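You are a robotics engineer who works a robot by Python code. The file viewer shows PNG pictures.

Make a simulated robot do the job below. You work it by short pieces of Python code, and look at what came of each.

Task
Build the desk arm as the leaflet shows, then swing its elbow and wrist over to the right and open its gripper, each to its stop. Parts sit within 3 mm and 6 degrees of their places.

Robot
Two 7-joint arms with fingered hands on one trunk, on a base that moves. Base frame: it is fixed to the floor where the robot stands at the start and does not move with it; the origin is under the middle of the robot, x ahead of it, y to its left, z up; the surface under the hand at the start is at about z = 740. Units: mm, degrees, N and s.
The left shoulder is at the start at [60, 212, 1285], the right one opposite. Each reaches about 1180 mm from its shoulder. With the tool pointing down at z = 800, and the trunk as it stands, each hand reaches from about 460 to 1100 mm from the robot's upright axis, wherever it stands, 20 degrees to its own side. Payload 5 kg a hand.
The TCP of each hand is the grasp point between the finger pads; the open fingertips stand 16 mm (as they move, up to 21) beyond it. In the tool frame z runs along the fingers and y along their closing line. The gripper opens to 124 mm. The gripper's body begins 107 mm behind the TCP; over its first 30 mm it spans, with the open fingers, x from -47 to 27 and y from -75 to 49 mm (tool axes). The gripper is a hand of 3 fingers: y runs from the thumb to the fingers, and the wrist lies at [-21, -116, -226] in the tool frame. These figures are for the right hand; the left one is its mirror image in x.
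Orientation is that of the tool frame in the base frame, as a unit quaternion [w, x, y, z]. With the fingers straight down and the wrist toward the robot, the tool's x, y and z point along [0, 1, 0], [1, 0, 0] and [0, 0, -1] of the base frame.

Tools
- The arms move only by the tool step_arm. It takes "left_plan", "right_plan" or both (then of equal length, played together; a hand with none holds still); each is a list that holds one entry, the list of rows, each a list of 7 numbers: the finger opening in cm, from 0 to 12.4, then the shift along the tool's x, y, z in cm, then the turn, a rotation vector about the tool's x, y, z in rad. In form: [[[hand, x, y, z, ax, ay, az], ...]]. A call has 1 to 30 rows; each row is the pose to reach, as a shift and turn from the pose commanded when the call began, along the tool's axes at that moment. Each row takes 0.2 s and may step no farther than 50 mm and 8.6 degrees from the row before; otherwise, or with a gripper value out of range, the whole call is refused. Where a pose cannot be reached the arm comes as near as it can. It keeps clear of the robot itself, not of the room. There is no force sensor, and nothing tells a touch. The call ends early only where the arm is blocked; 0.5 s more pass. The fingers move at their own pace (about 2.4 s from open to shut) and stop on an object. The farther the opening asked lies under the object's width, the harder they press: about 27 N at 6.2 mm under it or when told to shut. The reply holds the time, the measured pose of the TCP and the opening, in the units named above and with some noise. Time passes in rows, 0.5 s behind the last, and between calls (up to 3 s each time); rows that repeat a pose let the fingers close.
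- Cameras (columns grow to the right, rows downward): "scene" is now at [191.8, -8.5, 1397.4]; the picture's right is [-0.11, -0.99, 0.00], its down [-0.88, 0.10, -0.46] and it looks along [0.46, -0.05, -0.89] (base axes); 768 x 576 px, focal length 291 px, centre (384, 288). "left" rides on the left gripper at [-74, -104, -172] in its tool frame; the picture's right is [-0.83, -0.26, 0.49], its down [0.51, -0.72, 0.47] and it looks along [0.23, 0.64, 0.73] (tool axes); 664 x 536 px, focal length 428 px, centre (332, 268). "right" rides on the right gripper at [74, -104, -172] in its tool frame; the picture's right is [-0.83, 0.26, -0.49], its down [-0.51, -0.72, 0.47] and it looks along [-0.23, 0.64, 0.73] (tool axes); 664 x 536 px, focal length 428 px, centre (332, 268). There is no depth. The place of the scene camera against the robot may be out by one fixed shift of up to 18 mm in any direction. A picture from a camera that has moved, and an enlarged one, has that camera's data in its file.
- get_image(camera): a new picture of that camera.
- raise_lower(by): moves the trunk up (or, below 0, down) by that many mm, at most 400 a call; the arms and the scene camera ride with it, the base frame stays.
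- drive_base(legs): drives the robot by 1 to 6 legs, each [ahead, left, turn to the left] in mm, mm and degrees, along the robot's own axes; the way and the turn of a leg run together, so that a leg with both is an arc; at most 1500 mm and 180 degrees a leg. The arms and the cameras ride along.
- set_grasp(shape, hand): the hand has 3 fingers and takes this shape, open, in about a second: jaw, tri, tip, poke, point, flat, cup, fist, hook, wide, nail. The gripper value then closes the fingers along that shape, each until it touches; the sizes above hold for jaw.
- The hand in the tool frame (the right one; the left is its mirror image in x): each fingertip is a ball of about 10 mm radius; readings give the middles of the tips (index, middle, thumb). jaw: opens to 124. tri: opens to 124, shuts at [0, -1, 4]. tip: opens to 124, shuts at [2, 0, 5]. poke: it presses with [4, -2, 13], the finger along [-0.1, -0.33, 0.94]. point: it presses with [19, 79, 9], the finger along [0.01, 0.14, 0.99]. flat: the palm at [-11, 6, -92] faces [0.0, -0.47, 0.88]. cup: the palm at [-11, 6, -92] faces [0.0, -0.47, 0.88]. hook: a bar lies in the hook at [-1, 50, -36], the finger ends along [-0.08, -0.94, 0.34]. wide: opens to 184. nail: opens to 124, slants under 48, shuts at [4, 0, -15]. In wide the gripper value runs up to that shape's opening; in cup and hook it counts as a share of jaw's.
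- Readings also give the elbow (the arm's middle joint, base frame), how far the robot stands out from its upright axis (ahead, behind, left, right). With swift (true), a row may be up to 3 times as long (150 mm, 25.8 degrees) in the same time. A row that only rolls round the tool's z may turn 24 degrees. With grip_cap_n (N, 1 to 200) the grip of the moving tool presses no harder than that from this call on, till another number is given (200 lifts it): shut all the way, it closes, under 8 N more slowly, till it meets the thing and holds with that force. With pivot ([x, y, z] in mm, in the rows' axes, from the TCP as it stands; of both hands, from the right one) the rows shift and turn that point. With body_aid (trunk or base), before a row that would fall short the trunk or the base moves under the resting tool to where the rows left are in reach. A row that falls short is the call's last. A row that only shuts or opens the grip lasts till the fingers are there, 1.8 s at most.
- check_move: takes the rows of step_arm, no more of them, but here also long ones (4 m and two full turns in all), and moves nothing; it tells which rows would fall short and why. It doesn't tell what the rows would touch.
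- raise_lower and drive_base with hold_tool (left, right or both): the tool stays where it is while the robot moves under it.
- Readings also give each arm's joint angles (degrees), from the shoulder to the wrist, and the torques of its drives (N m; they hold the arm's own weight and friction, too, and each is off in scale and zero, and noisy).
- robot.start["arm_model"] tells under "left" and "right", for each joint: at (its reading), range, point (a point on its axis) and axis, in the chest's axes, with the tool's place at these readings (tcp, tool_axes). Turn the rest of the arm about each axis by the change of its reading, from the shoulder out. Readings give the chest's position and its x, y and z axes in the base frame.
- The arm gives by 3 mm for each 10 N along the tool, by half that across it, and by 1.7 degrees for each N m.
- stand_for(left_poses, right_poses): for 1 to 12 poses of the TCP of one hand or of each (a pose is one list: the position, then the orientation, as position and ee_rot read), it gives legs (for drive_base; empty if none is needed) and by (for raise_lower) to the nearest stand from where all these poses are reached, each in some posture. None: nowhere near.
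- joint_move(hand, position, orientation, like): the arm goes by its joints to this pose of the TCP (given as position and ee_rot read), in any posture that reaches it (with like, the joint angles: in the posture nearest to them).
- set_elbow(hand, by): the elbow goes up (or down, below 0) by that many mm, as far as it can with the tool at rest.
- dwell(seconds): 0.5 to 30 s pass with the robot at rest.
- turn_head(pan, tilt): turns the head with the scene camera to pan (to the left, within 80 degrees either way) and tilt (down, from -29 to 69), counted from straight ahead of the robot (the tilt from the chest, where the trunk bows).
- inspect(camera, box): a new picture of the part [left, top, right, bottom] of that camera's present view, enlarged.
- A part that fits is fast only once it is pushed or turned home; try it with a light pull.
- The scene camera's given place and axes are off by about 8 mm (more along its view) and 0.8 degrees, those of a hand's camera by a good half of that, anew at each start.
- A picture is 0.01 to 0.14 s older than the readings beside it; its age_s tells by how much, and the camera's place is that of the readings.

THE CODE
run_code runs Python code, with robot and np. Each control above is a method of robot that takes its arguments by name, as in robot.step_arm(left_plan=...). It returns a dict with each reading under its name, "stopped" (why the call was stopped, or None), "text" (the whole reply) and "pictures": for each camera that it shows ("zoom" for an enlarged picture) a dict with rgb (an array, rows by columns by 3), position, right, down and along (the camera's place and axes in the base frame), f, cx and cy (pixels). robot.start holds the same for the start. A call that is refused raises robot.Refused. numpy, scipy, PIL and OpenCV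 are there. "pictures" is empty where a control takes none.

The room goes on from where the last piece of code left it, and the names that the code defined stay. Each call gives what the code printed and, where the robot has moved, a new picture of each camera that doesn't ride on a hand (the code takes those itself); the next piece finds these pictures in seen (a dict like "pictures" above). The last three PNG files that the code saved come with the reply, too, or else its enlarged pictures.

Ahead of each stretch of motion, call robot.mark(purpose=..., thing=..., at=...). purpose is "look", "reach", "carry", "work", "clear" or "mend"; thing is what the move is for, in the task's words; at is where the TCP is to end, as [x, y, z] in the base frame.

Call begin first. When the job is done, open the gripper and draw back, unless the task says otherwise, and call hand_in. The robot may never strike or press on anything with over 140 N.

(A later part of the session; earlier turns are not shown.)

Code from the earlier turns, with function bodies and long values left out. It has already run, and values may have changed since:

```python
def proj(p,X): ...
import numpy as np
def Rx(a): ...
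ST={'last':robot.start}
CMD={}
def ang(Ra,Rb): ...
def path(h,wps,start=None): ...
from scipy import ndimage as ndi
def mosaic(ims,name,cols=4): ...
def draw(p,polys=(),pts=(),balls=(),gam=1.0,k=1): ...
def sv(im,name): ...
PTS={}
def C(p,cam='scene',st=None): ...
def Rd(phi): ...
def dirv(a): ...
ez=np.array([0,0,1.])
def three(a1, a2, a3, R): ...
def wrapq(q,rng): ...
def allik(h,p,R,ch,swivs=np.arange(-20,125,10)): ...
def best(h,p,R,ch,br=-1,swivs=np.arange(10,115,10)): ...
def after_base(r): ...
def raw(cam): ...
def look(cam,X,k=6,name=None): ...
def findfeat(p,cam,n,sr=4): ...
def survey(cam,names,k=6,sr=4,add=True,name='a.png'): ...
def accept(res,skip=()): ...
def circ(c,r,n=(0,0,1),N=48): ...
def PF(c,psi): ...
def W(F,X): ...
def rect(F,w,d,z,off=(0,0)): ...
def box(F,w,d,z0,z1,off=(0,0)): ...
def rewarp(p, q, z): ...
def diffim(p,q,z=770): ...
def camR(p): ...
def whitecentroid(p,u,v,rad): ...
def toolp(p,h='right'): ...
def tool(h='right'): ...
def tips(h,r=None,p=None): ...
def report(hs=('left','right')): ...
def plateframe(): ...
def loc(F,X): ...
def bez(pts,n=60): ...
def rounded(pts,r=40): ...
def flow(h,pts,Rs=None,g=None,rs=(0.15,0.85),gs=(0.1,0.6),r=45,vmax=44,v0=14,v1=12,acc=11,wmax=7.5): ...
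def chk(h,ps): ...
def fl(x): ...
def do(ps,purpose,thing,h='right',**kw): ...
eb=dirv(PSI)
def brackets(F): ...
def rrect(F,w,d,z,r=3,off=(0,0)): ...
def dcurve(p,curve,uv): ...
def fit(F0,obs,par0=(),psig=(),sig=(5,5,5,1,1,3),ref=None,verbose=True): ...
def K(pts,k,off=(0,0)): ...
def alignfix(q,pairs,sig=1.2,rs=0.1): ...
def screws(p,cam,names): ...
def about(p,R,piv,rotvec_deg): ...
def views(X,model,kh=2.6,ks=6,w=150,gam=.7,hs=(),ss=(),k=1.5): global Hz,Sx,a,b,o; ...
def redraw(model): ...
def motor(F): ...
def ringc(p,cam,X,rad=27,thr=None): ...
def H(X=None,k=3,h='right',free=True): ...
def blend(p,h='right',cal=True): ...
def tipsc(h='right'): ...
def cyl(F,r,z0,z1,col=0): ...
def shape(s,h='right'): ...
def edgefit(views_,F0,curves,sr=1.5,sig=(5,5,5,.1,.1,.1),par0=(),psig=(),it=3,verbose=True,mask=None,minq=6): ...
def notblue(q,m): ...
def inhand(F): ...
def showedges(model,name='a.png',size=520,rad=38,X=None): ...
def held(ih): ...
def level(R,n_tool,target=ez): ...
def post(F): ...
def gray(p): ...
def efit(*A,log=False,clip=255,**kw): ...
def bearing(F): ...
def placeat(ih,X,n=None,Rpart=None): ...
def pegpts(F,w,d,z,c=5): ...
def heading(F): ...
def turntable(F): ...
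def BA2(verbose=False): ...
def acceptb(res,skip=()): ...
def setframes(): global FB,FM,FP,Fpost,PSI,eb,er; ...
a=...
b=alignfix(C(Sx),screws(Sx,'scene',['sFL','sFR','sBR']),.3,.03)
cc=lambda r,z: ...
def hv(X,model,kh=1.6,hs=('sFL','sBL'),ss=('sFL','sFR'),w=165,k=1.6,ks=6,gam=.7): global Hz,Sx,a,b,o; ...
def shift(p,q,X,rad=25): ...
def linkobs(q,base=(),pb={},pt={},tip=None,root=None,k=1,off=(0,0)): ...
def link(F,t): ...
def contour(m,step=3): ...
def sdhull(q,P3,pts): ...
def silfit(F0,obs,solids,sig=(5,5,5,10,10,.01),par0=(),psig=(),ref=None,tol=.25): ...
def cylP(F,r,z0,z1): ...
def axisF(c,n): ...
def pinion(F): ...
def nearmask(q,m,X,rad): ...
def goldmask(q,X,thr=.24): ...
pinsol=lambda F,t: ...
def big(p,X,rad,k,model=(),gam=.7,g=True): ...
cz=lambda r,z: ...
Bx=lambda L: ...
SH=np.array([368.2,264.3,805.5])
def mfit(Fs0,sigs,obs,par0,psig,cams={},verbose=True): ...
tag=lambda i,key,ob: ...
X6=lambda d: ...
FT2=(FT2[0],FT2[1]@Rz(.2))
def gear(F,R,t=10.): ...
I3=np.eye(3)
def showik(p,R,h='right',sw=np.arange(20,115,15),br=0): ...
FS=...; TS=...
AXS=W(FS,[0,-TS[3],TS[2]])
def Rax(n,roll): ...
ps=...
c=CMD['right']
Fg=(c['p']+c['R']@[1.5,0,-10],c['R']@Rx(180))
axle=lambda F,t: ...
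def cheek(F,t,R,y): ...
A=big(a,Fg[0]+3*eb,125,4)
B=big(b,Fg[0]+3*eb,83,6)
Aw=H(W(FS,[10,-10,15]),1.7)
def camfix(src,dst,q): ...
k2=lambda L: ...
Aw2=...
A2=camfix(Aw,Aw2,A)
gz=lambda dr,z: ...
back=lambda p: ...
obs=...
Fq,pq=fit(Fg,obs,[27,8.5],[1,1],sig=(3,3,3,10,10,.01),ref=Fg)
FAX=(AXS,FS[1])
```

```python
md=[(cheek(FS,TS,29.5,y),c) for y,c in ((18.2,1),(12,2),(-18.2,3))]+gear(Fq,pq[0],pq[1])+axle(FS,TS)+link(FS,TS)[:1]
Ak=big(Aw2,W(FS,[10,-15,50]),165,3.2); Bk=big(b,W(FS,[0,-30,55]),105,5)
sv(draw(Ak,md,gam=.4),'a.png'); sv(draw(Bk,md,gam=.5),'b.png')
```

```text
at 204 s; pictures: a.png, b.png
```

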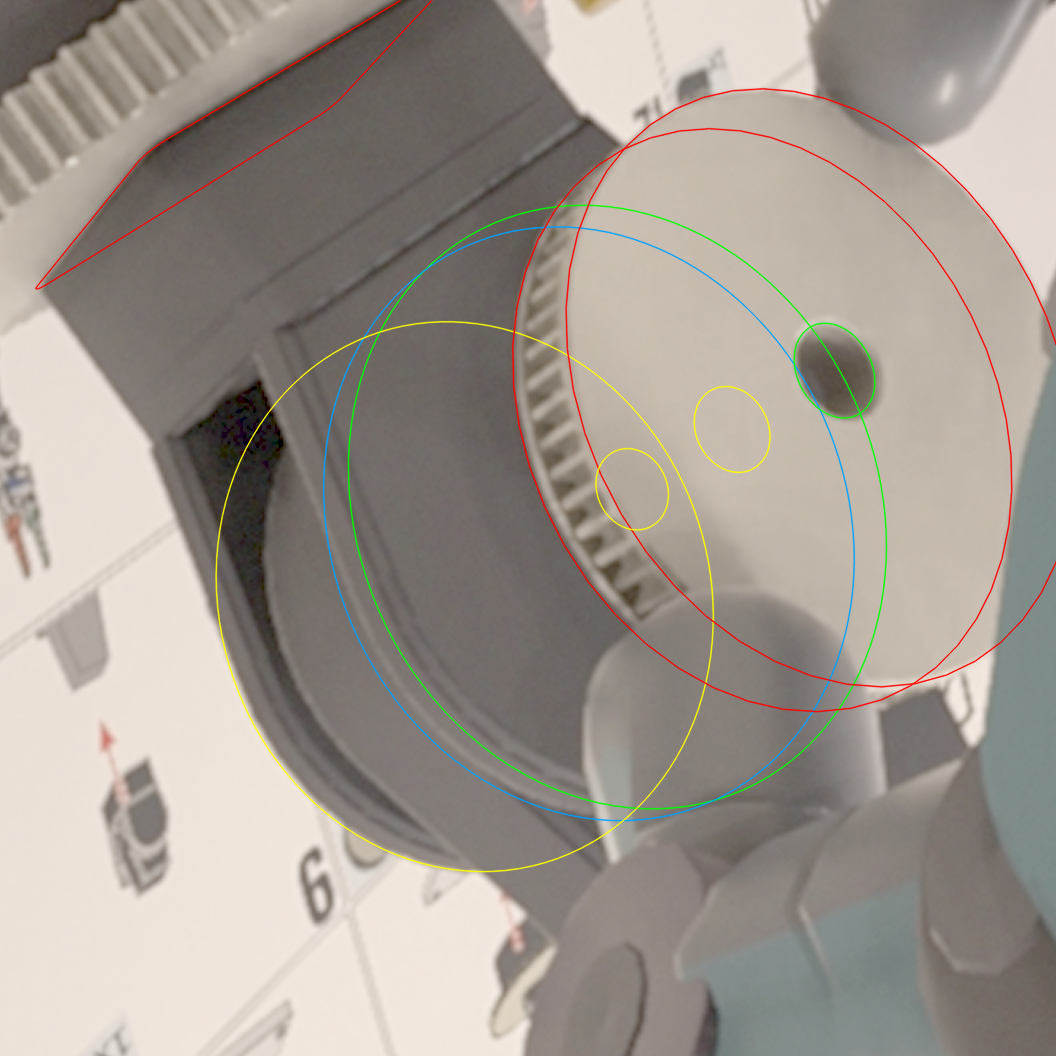

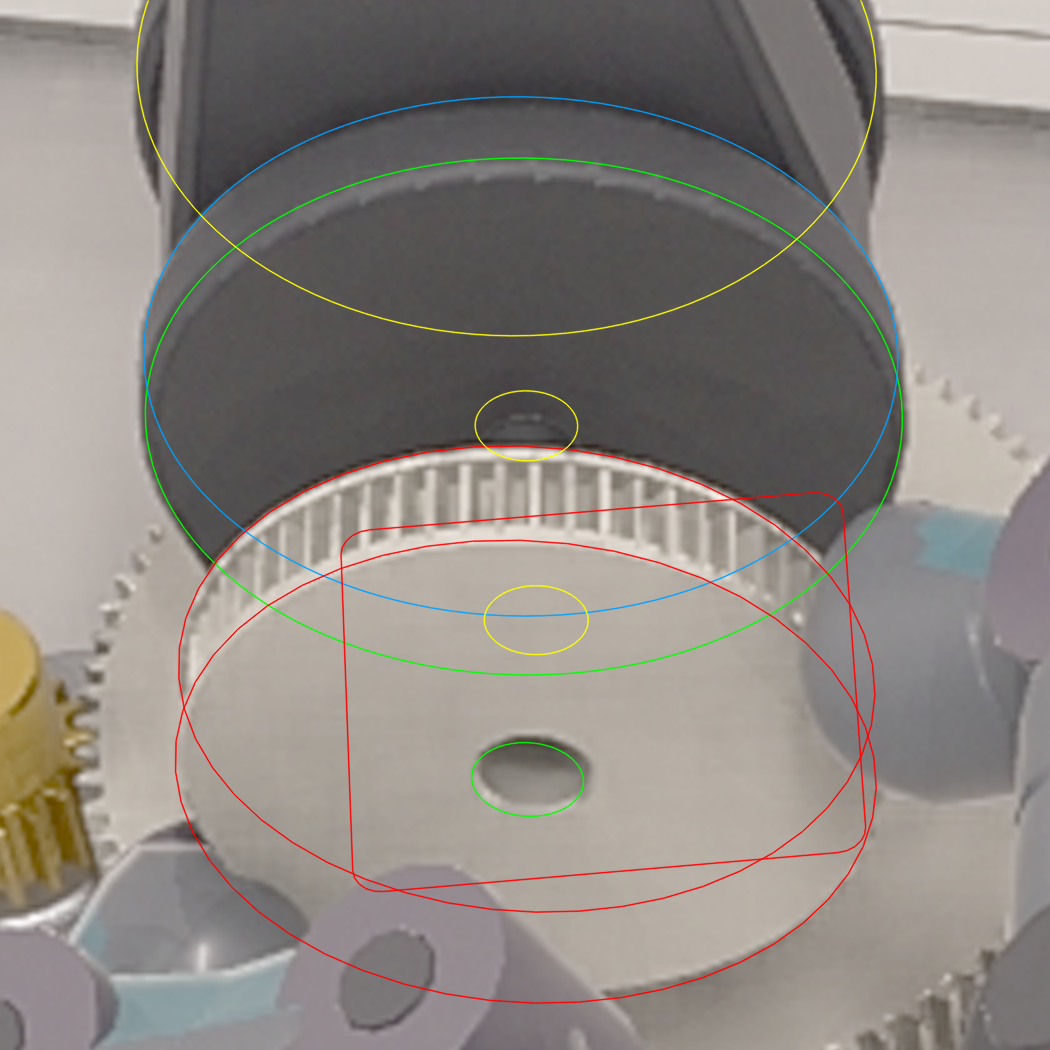

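```python
ob=[(0,q,f,uv,'h' if q is A2 else 's') for q,f,uv in obs]
(Fq,),pq=mfit([Fg],[(3,3,3,10,10,.01)],ob,[27,8.5],[1,1],cams=dict(h=.6,s=.05))
print('front',loc(FAX,Fq[0]),'lead face',loc(FAX,W(Fq,[0,0,-pq[1]])),'axis',FS[1].T@-Fq[1][:,2]*57.3)
```

```text
pose 0 [327.8  201.8  856.51] head -80.0 axis [-56.44  -9.91   0.09] sd [0.45 0.32 0.46 0.48 0.38 0.01]
par [26.85  9.07] sd [0.12 0.18]
cams {'h': array([-0.01, -1.11,  0.06]), 's': array([-0.,  0., -0.])}
res [-0.2  -0.16 -0.16 -0.35  0.15  0.09  0.09 -0.5  -0.3  -0.1   0.16  0.08  0.04  0.35  0.26  0.08  0.08  0.06 -0.04 -0.18 -0.3  -0.19 -0.08 -0.19 -0.08  0.2
  0.03 -0.01  0.15  0.14 -0.15 -0.01  0.15  0.16 -0.04 -0.16 -0.16 -0.11 -0.24  0.28  0.21  0.34  0.08  0.01 -0.19  0.43 -0.19  0.43]
front [ -0.84 -15.68   0.39] lead face [-0.38 -6.62  0.37] axis [ 2.93 57.22 -0.16]
at 204 s; pictures: none, as the robot has not moved
```

```python
n=FS[1][:,1]
ih=inhand(Fq); ihl=inhand((W(Fq,[0,0,-pq[1]]),Fq[1]))
pa,Ra=placeat(ihl,AXS-3*n,n=-n); print(pa,ang(Ra,CMD['right']['R']))
do(path('right',[dict(p=pa,R=Ra,n=2),dict(p=pa+7*n,v=2.4)]),'carry','large gear')
Fg=held(ih)
hv(Fg[0]+10*eb,gear(Fg,26.8,9)+axle(FS,TS),kh=2,hs=(),ss=(),w=150); print(ST['last']['right_fingertips'])
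```

```text
[339.4  203.88 857.09] 2.936832865450529
every row is in reach
right tcp [346.57 207.12 858.2 ] err [0.35 1.68 1.1 ] (read [-0.22 -0.44  1.1 ] ) aerr [-0.05  0.02 -0.02] w 51.7 q [  89.   36. -112.  118.  -31.  -54.  -10.]
[[2.3, 33.8, -10.2], [-13.0, -3.5, -64.9], [2.2, -36.0, -12.6]]
at 205 s; pictures: scene, a.png, b.png
```

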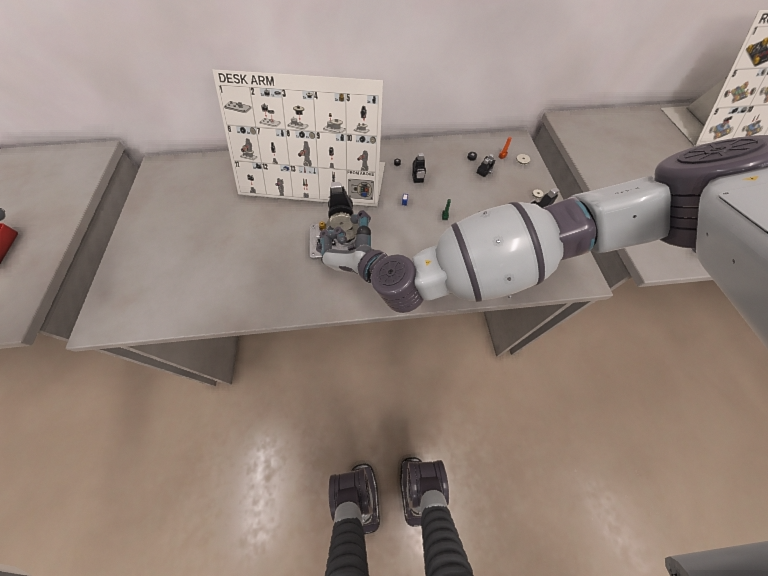

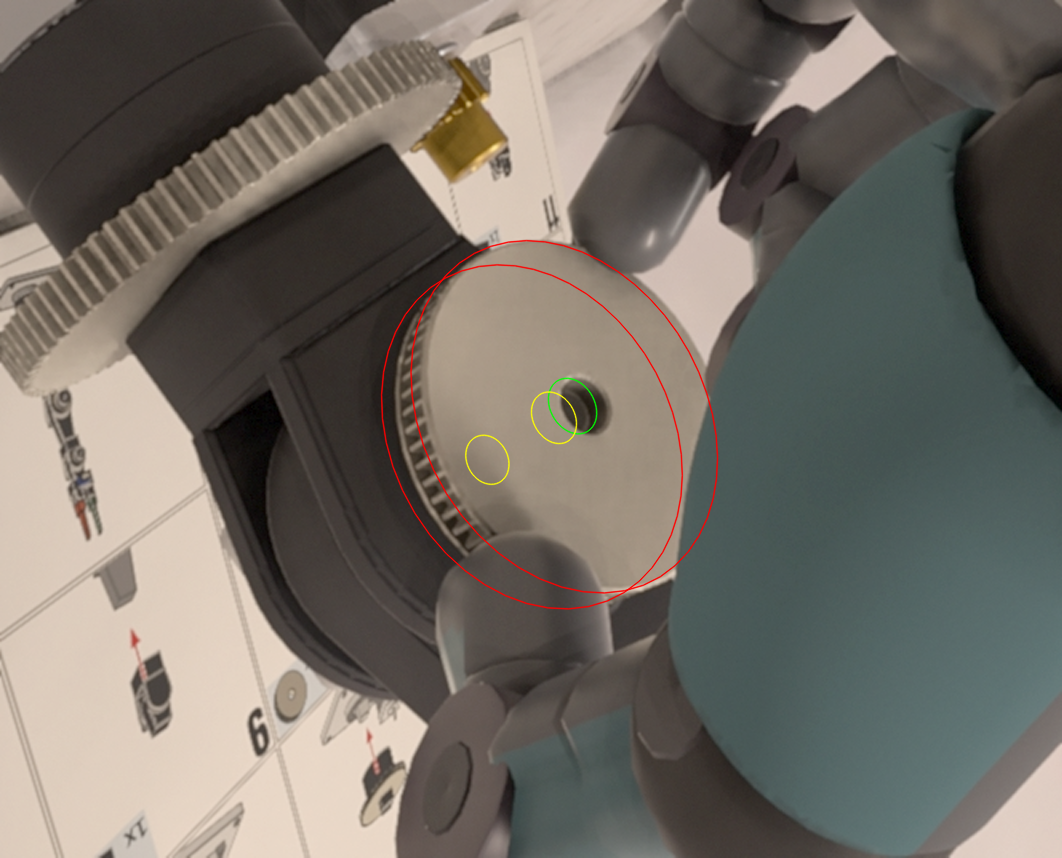

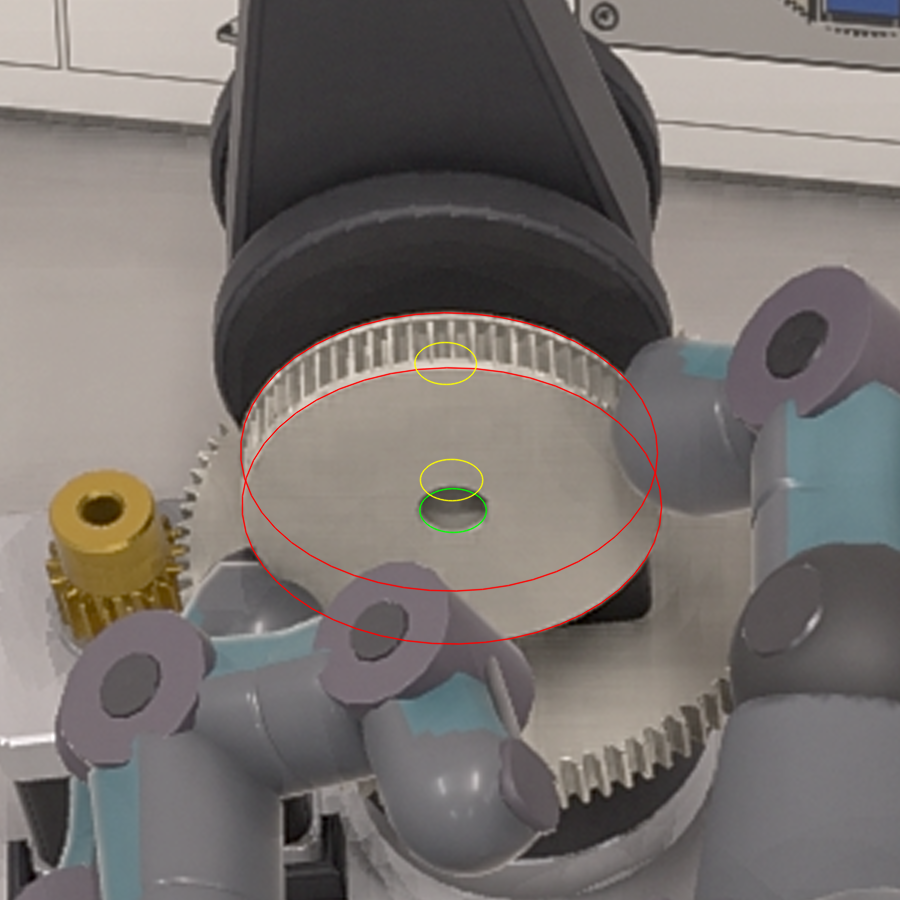

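```python
c=CMD['right']; p0=c['p'].copy()
do(path('right',[dict(p=p0+17*n,v=3.5)]),'carry','large gear')
Fg=held(ih)
hv(Fg[0]+5*eb,gear(Fg,26.8,9)+axle(FS,TS),kh=2,hs=(),ss=(),w=150); print(ST['last']['right_fingertips'])
```

```text
every row is in reach
right tcp [358.71 210.66 857.66] err [-4.08  1.43  0.54] (read [-3.8  -0.53 -1.82] ) aerr [-0.1   0.19  0.26] w 50.2 q [  90.   35. -112.  116.  -31.  -52.   -9.]
[[2.9, 31.8, -12.7], [-12.5, -3.0, -70.9], [2.8, -34.1, -15.6]]
at 206 s; pictures: scene, a.png, b.png
```

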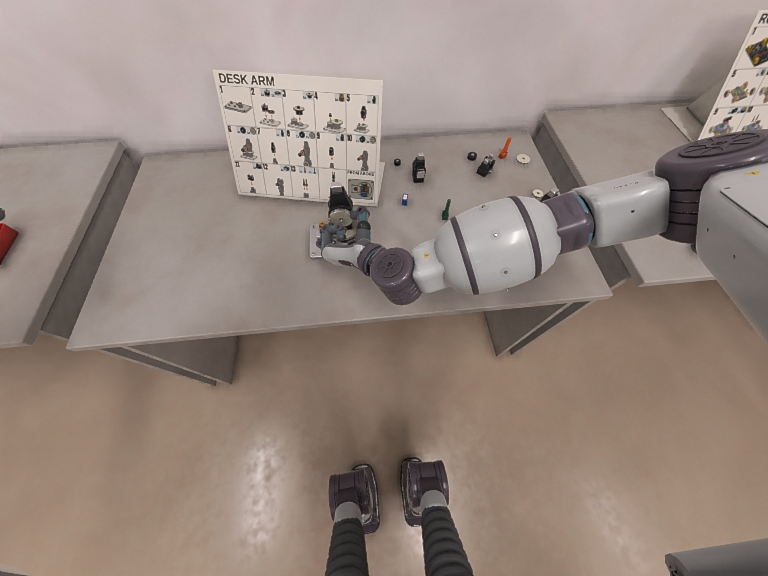

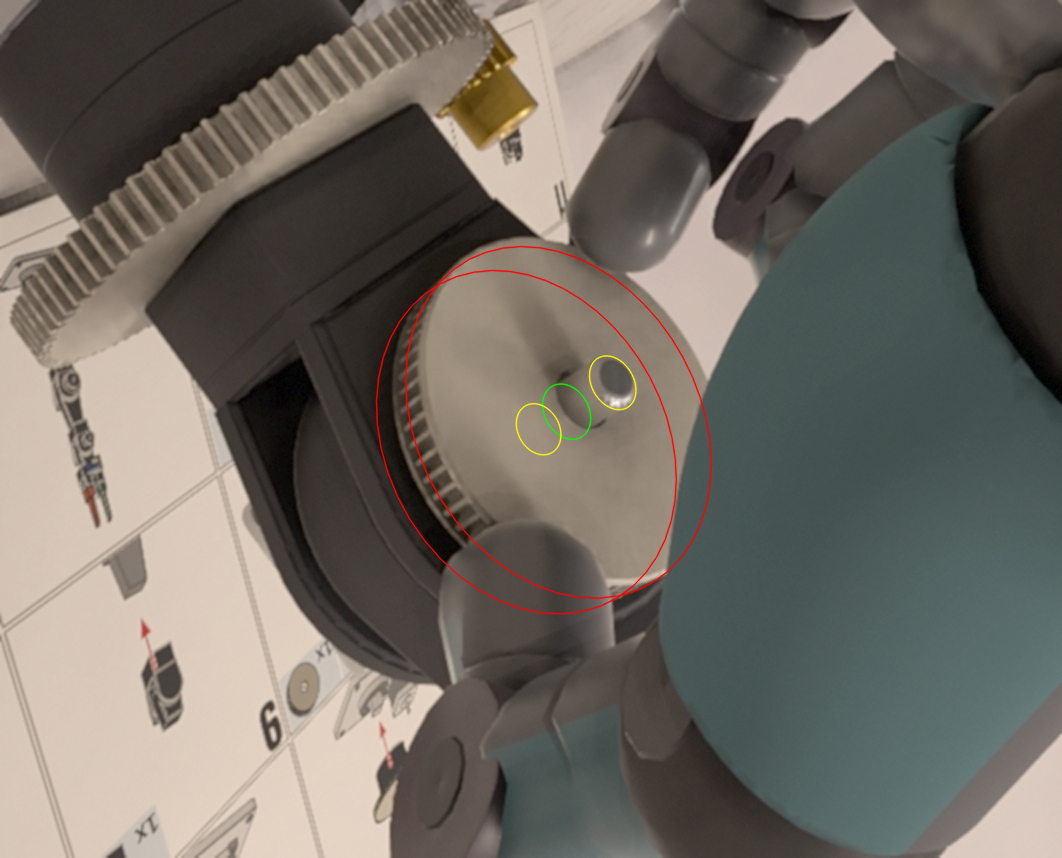

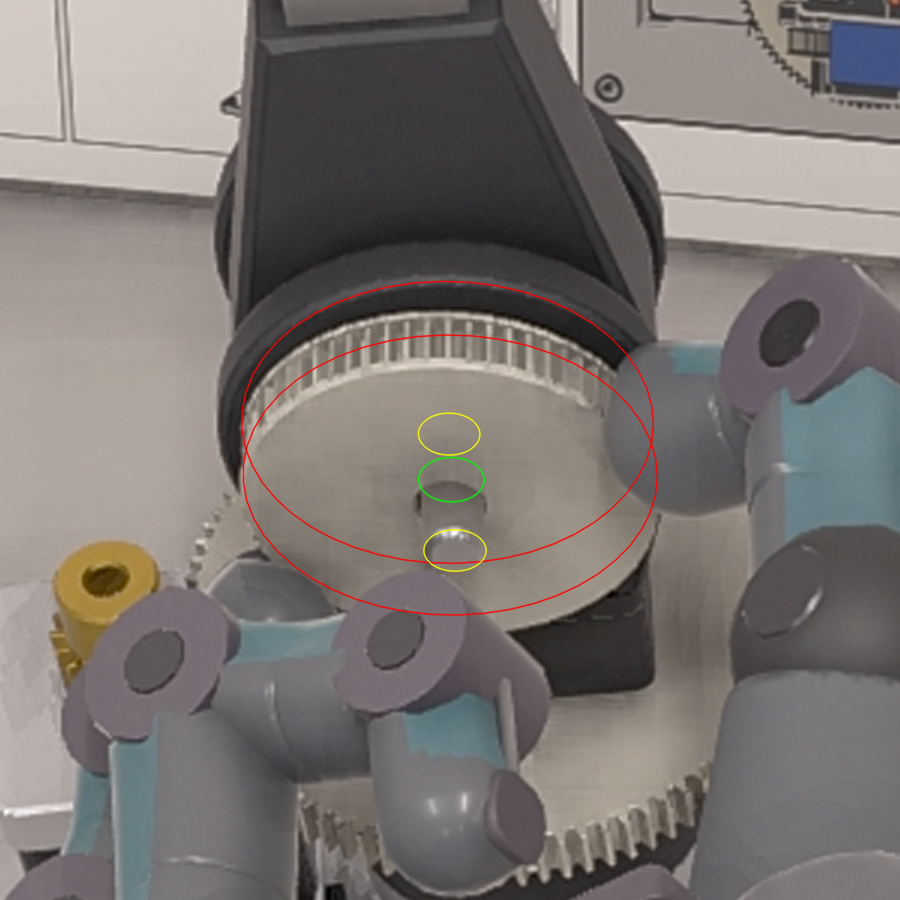

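```python
Xc=AXS+12*n
A=big(a,Xc,135,3.7); B=big(b,Xc,83,6)
sv(draw(A,[],gam=.45),'a.png'); sv(draw(B,[],gam=.55),'b.png')
```

```text
at 206 s; pictures: a.png, b.png
```

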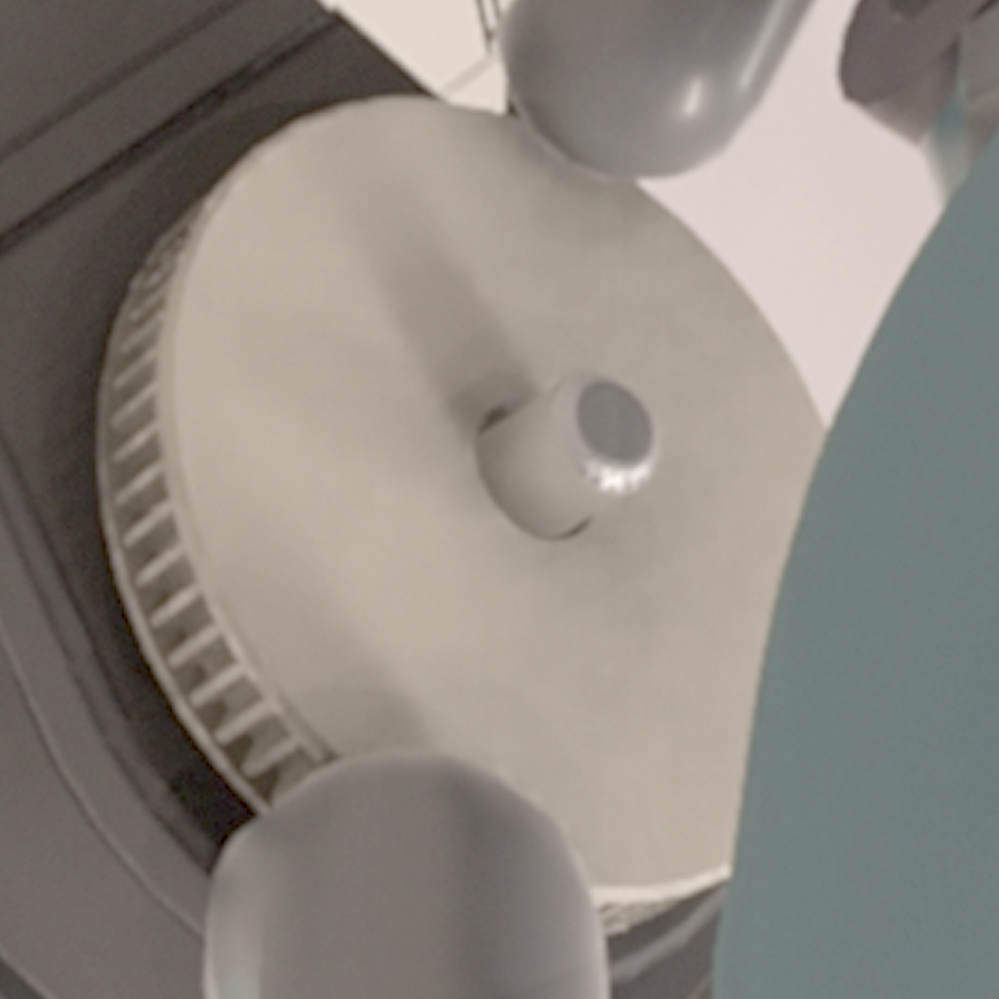

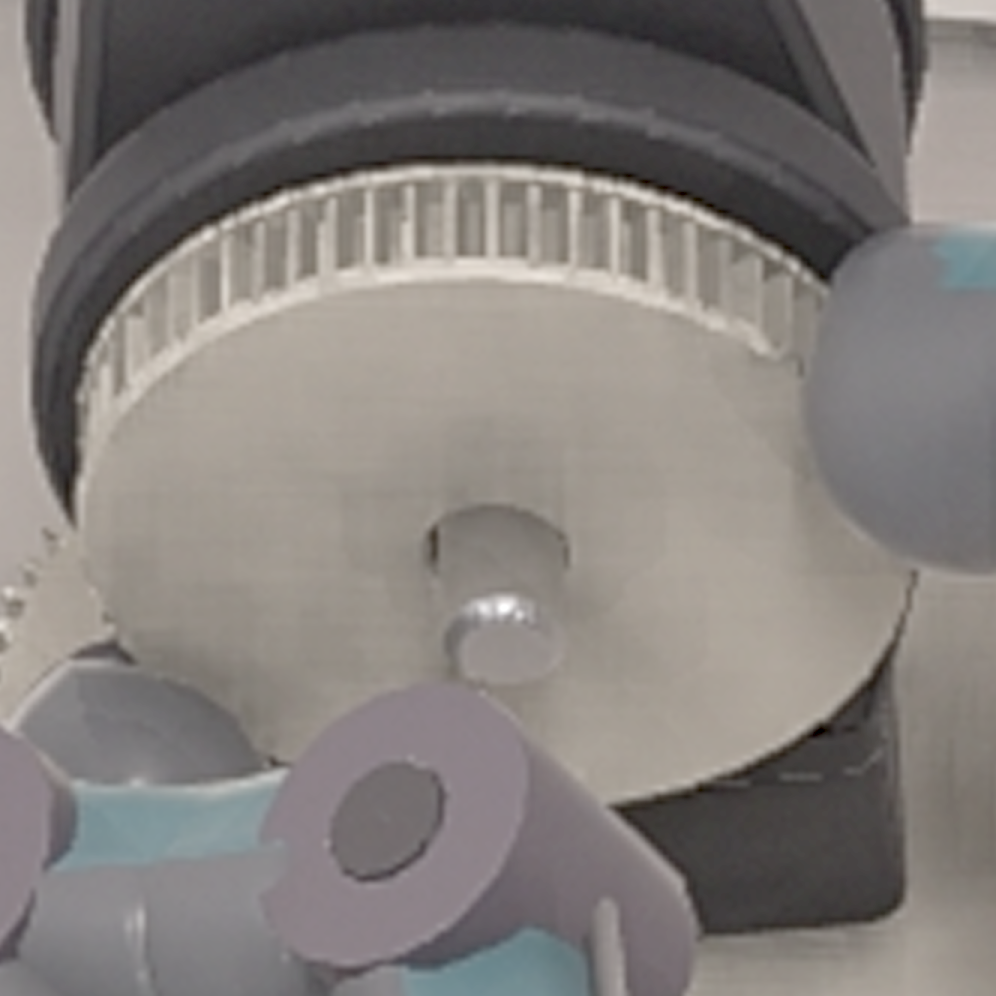

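```python
FA=(AXS,np.stack([FS[1][:,0],FS[1][:,2],-FS[1][:,1]],1))  # z out of the axle tip toward the robot
def ring(i,j,dr=0,dz=0): return lambda F,p:circ(W(F,[0,0,p[i]+dz]),p[j]+dr,F[1][:,2],120)
# par: gear front z, gear R, gear back z, cheek face z, cheek face R, cheek inner z, cheek R
obs=[(B,ring(2,1,0,.4),[(110,335),(200,240),(330,183),(480,163),(620,181),(740,230),(810,280)]),
     (B,ring(0,1,-.4,0),[(130,410),(230,328),(350,290),(480,279),(620,296),(740,343)]),
     (B,ring(0,1,0,-.4),[(78,520),(100,615),(620,805),(720,782),(820,730),(895,640)]),
     (B,ring(3,4),[(100,265),(200,178),(330,127),(490,108),(640,128),(780,190)]),
     (B,ring(5,6),[(110,160),(250,68),(400,28),(520,22),(680,56),(820,135)]),
     (B,ring(3,6,0,-1),[(32,340),(45,450)]),
     (B,lambda F,p:W(F,[0,0,-.4]),[(504,645)])]
Fq,pq=fit(FA,obs,[-8.6,26.85,-17.6,-19.5,28.8,-25.5,29.7],[3,.3,3,3,1,3,1],sig=(.5,.3,.3,.3,.3,.01),ref=FA)
```

```text
pos [342.97 204.89 855.99] loc [-0.47 -0.15  0.2 ] rot [ 0.06 -1.28  0.  ] par [ -7.42  26.79 -16.67 -19.72  28.24 -25.21  29.82] sd [0.13 0.31 0.3  0.27 0.65 0.01 0.35 0.13 0.37 0.6  0.45 0.5  0.32]
res mm [-0.15  0.05  0.09  0.16  0.07 -0.18 -0.33  0.33  0.45  0.07 -0.18 -0.25 -0.41  0.12 -0.22 -0.48 -0.06  0.28  0.34  0.04 -0.03 -0.11 -0.    0.09 -0.03 -0.26
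 -0.14  0.07  0.31  0.14 -0.27  0.27 -0.05 -0.33 -0.14]
at 206 s; pictures: none, as the robot has not moved
```

```python
Sa=b; Sa['c']=1; c=CMD['right']; p1=c['p'].copy()
do(path('right',[dict(p=p1+4*n,v=2)]),'work','large gear')
hv(Fg[0]+5*eb,gear(Fg,26.8,9)+axle(FS,TS),kh=2,hs=(),ss=(),w=150); print(ST['last']['right_fingertips']); b['c']=1
print('gear',shift(Sa,b,AXS+12*n+[0,0,27],14),'link top',shift(Sa,b,W(FS,[-12,-10,110]),14),'tip',shift(Sa,b,AXS,10))
```

```text
every row is in reach
right tcp [360.33 210.86 857.47] err [-6.36  0.74  0.35] (read [-5.99 -0.52  0.28] ) aerr [-0.05  0.3   0.4 ] w 50.0 q [  90.   35. -112.  116.  -30.  -52.   -8.]
[[2.9, 31.8, -12.7], [-12.5, -3.0, -70.9], [2.8, -34.1, -15.6]]
gear (np.float64(0.0), np.float64(-3.0), 0.88) link top (np.float64(-0.25), np.float64(0.0), 0.99) tip (np.float64(-0.25), np.float64(0.25), 0.96)
at 207 s; pictures: scene, a.png, b.png
```

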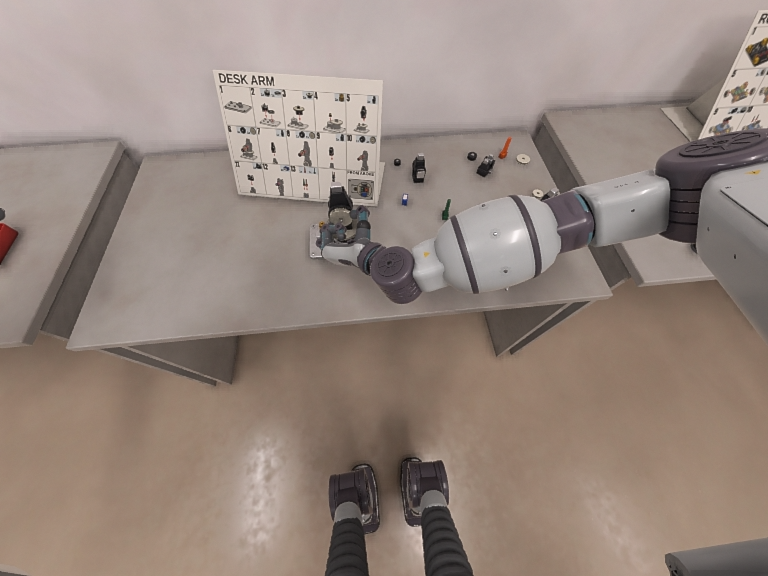

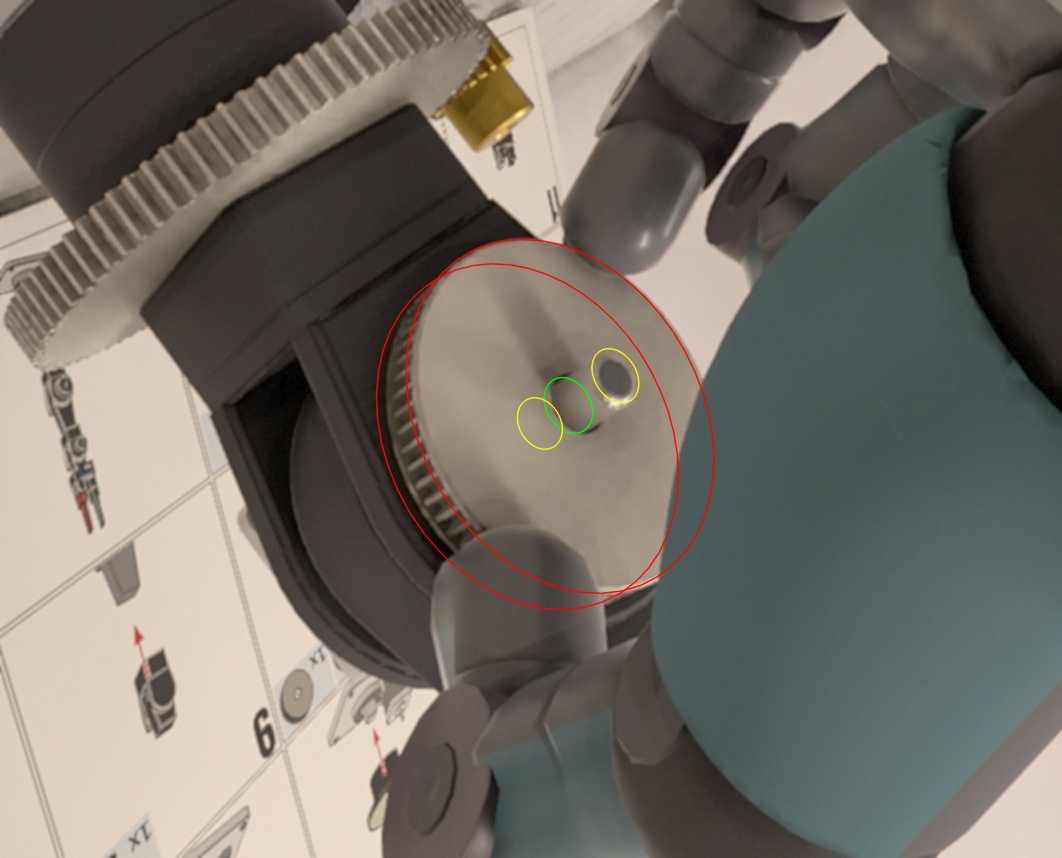

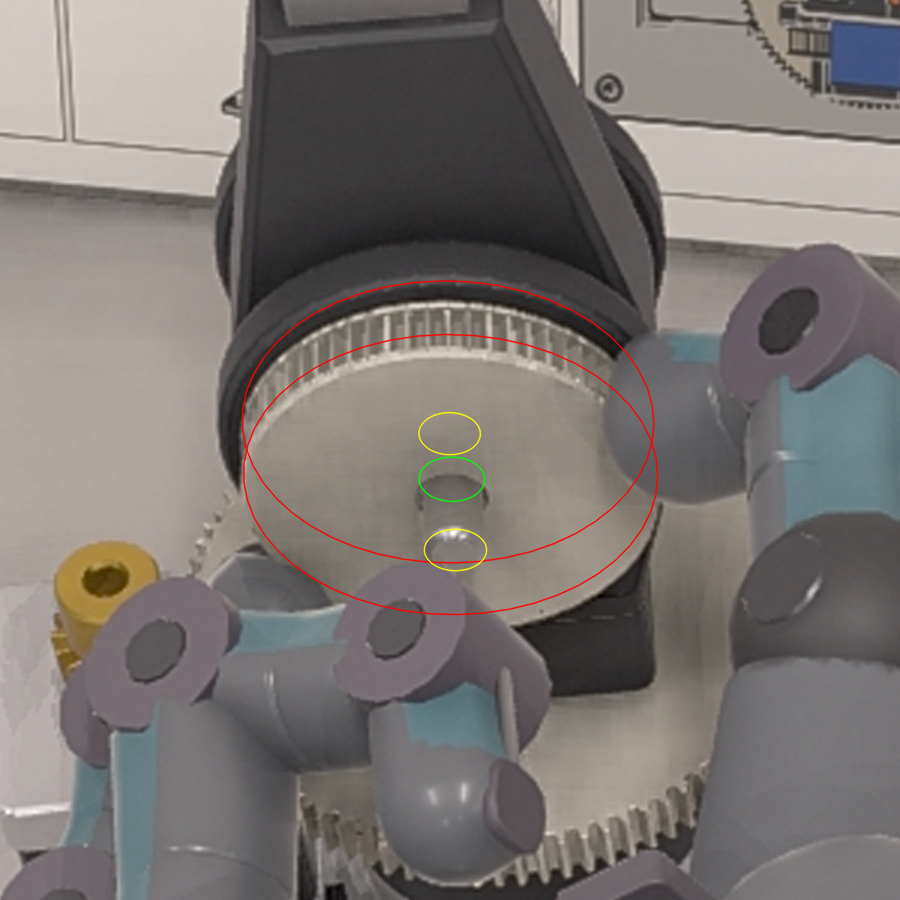

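```python
Sb=b; Xr=AXS+12*n+[0,0,27]
def SC(X,k=6): q=C(look('scene',X,k)); q['c']=1; return q
do(path('right',[dict(p=p1+7*n,n=2)]),'work','large gear')
Sc=SC(Fg[0]+5*eb); print('gear',shift(Sb,Sc,Xr,14),'link top',shift(Sb,Sc,W(FS,[-12,-10,110]),14)); print(ST['last']['right_fingertips'])
pn=p1+(4-6.3-2.5)*n
do(path('right',[dict(p=pn,v=4)]),'work','large gear')
Sd=SC(Fg[0]+5*eb); print('gear',shift(Sc,Sd,Xr,14)); print(ST['last']['right_fingertips'])
mosaic([draw(big(q,AXS+12*n,85,3),[],gam=.6) for q in (Sb,Sc,Sd)],'a.png')
```

```text
every row is in reach
right tcp [361.5  210.26 858.36] err [-8.12 -0.53  1.23] (read [-9.92 -0.69 -0.42] ) aerr [-0.04  0.4   0.49] w 45.1 q [  90.   35. -112.  116.  -30.  -52.   -8.]
gear (np.float64(-0.25), np.float64(-0.25), 0.94) link top (np.float64(-0.25), np.float64(-0.25), 0.98)
[[3.0, 32.6, -14.2], [-12.5, -3.0, -70.9], [3.0, -35.0, -14.7]]
every row is in reach
right tcp [357.35 208.93 859.7 ] err [-0.77  0.77  2.59] (read [-1.82  0.64  1.29] ) aerr [-0.06  0.05  0.03] w 50.4 q [  89.   35. -112.  116.  -31.  -53.   -9.]
gear (np.float64(0.25), np.float64(0.0), 0.95)
[[3.1, 33.4, -11.8], [-12.7, -4.5, -66.2], [3.1, -33.7, -14.0]]
at 209 s; pictures: scene, a.png
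```

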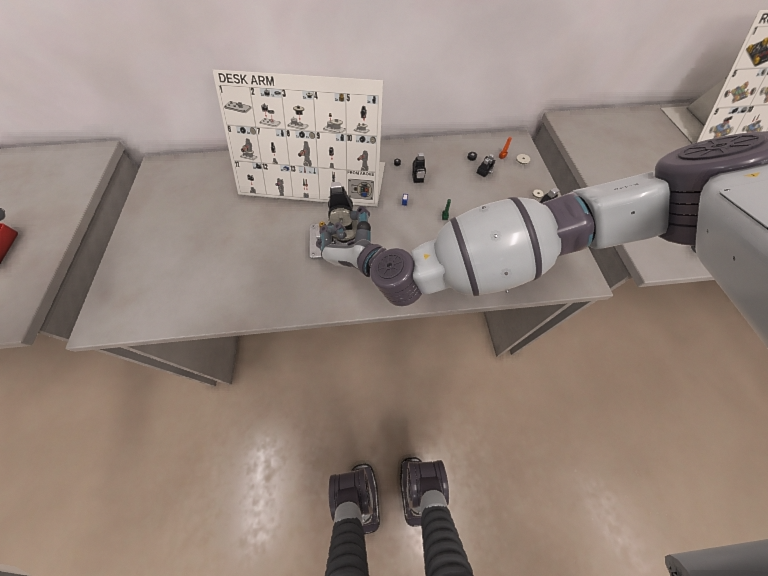

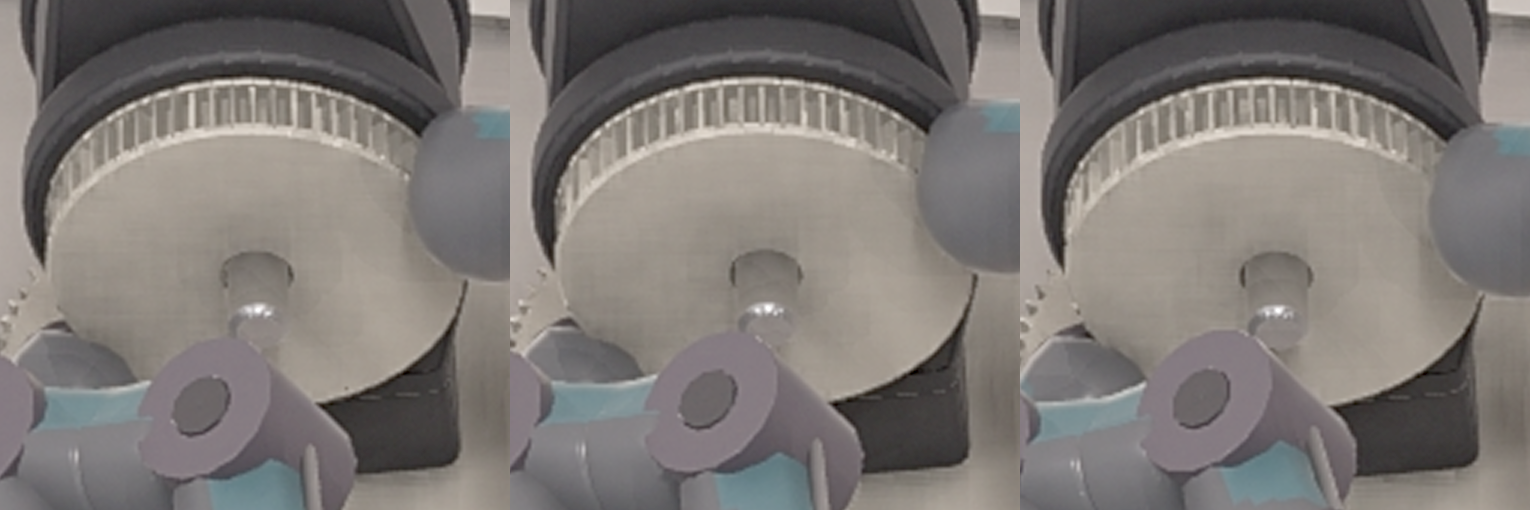

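```python
do(path('right',[dict(p=pn-4.5*n,n=2)]),'work','large gear')
Se=SC(Fg[0]+5*eb); print('gear',shift(Sd,Se,Xr,14)); print(ST['last']['right_fingertips'])
mosaic([draw(big(q,AXS+12*n,85,3),[],gam=.6) for q in (Sd,Se)],'a.png')
Sc_=SC(PTS['capL']); 
def capm(F,R,h=13.): return cyl(F,R,-h,0)+[(circ(F[0],4.5,F[1][:,2]),1)]
sv(draw(big(Sc_,PTS['capL']-[0,0,5],80,5),capm((PTS['capL'],I3),18.5),gam=.5),'b.png')
```

```text
every row is in reach
right tcp [353.24 208.45 857.86] err [-0.49  1.29  0.76] (read [0.07 0.24 0.1 ] ) aerr [-0.03  0.07 -0.  ] w 41.8 q [  89.   36. -112.  117.  -31.  -53.   -9.]
gear (np.float64(-0.25), np.float64(0.0), 0.96)
[[3.4, 29.3, -15.8], [-13.4, -4.3, -63.2], [3.0, -29.3, -16.5]]
at 210 s; pictures: scene, a.png, b.png
```

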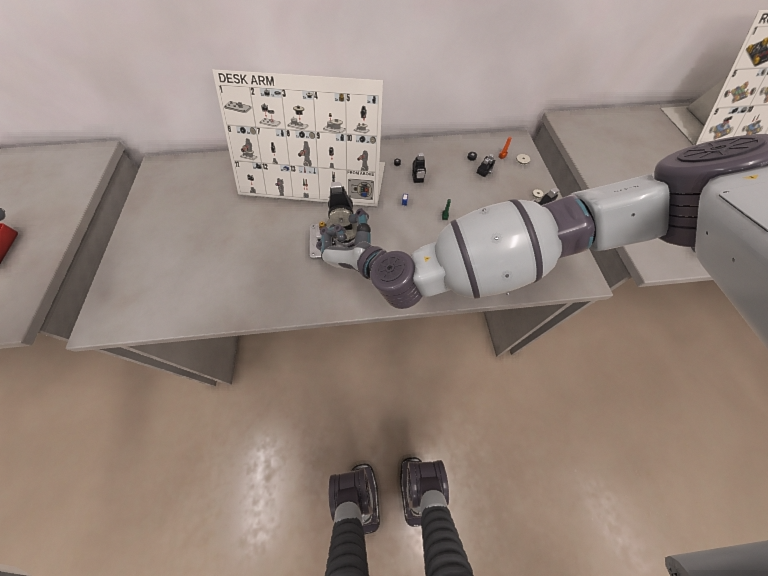

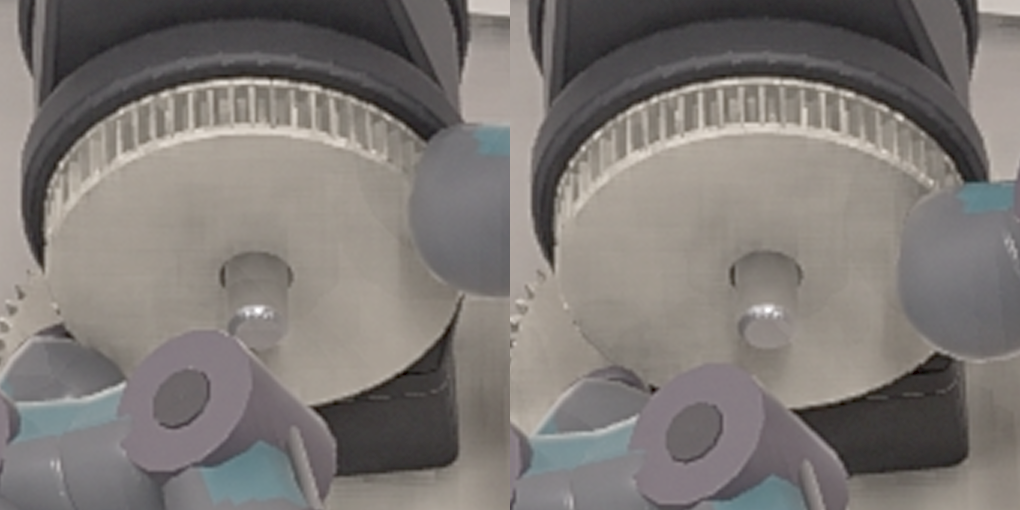

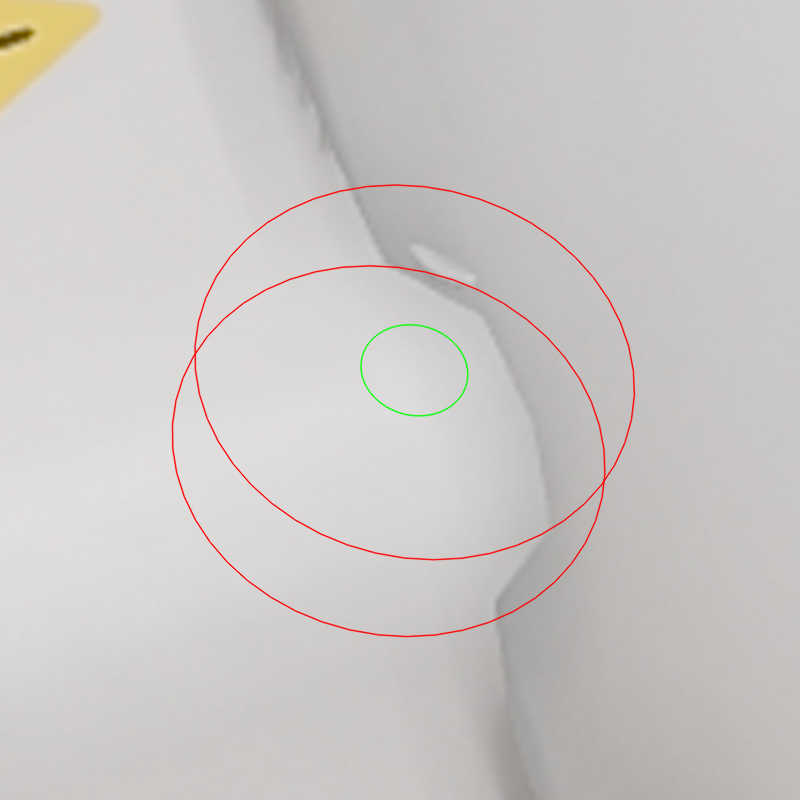

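```python
c=CMD['right']; Xc=PTS['capL'].copy(); Rg=Rd(55); ph=np.r_[Xc[:2],800.]
ps=flow('right',[c['p']-45*n,[300,60,862],ph+[0,0,30],ph],Rs=[Rg],g=70,gs=(.1,.6),rs=(.15,.92),r=40,v0=9,v1=9)
do(ps,'reach','large cap',grip_cap_n=200)
r=shape('tri')
Fc=(Xc,I3)
hv(Xc,capm(Fc,18.5),kh=2.5,hs=(),ss=(),w=110,gam=.5)
Sgear=SC(AXS+10*n)
```

```text
every row is in reach
right tcp [306.04 -44.81 799.49] err [ 0.67  0.66 -0.51] (read [ 0.42 -1.72 -0.7 ] ) aerr [-0.16  0.04 -0.28] w 70.2 q [ 85.  66. -94. 123.  44. -39.  32.]
114.7 [[12.2, 70.7, 3.7], [-12.8, 65.4, 6.5], [-0.2, -72.5, 2.2]] 215.1
at 215 s; pictures: scene, a.png, b.png
```

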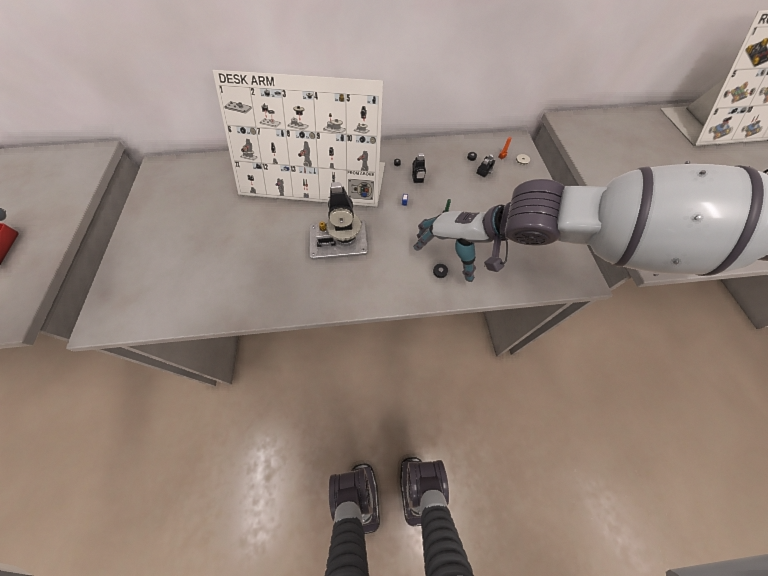

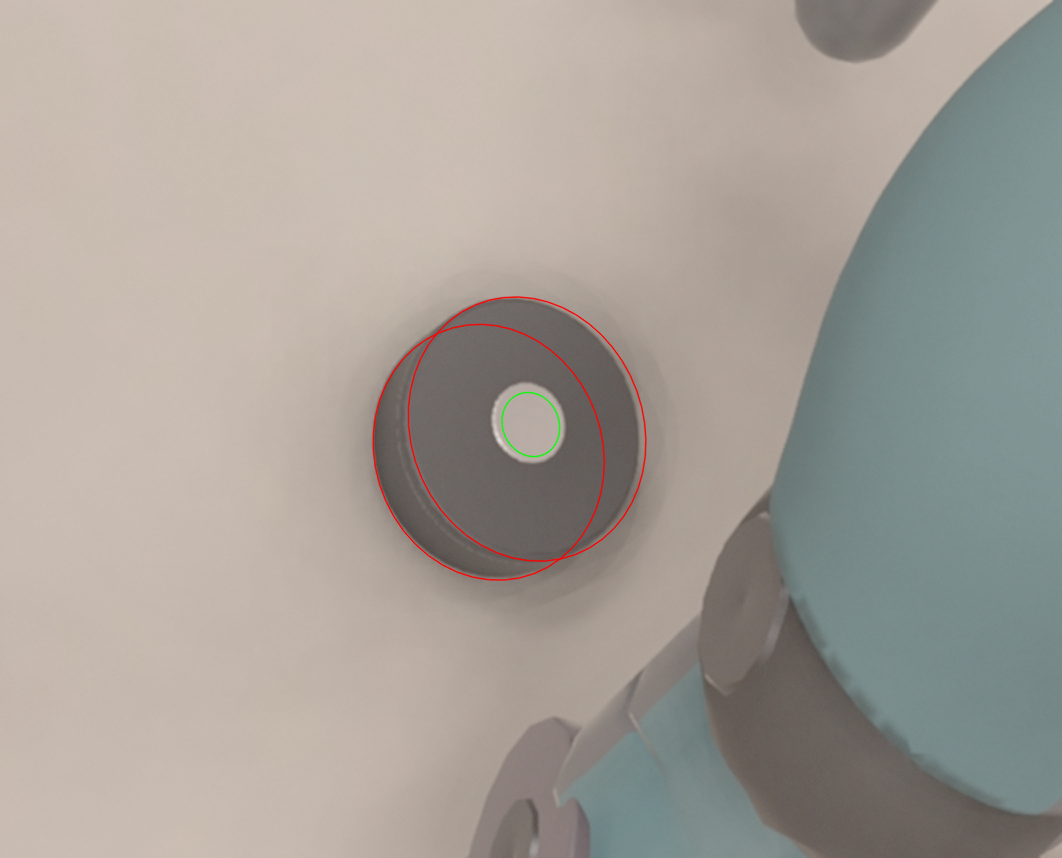

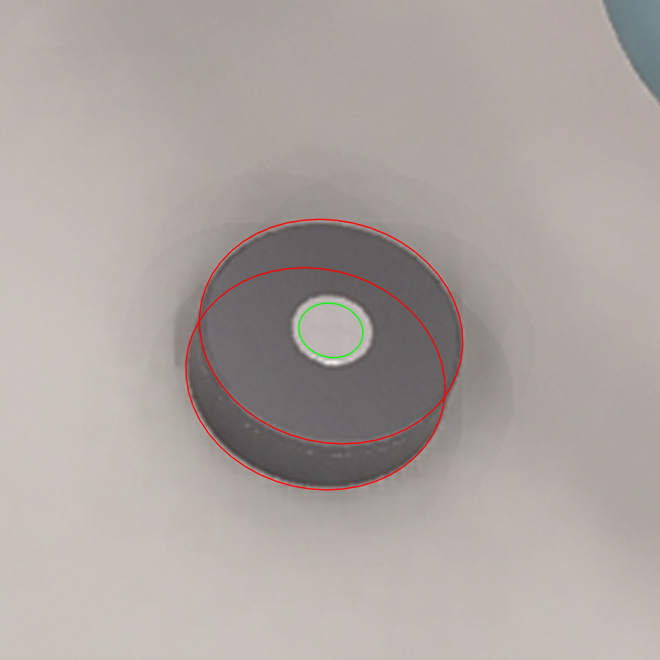

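```python
def darkmask(q,X,rad=30,fr=.5):
    g=ndi.gaussian_filter(q['rgb'].astype(float).mean(2),.7); u,v=proj(q,X); s=q['f']/np.linalg.norm(X-q['position'])
    yy,xx=np.mgrid[:g.shape[0],:g.shape[1]]; win=np.hypot(xx-u,yy-v)<rad*s
    lo,hi=np.percentile(g[win],10),np.percentile(g[win],70); m=ndi.binary_fill_holes((g<lo+fr*(hi-lo))&win); lab,nn=ndi.label(m); return lab==lab[int(v),int(u)]
obsS=[(q,contour(darkmask(q,Xc-[0,0,6],32,.42))) for q in (a,b)]
Fb=(np.r_[Xc[:2],740.3],I3)
Fq,pq=silfit(Fb,obsS,lambda F,p:[cylP(F,p[0],0,p[1])],sig=(3,3,.3,.01,.01,.01),par0=(18.4,12.),psig=(1,2))
showedges(cyl(Fq,pq[0],0,pq[1]),rad=30)
```

```text
pos [305.32 -45.65 741.79] axis [0. 0. 1.] par [19.02 10.06] sd [0.25 0.08 0.45 0.01 0.01 0.01 0.12 0.52] medres 0.1982880028983736
at 215 s; pictures: a.png
```

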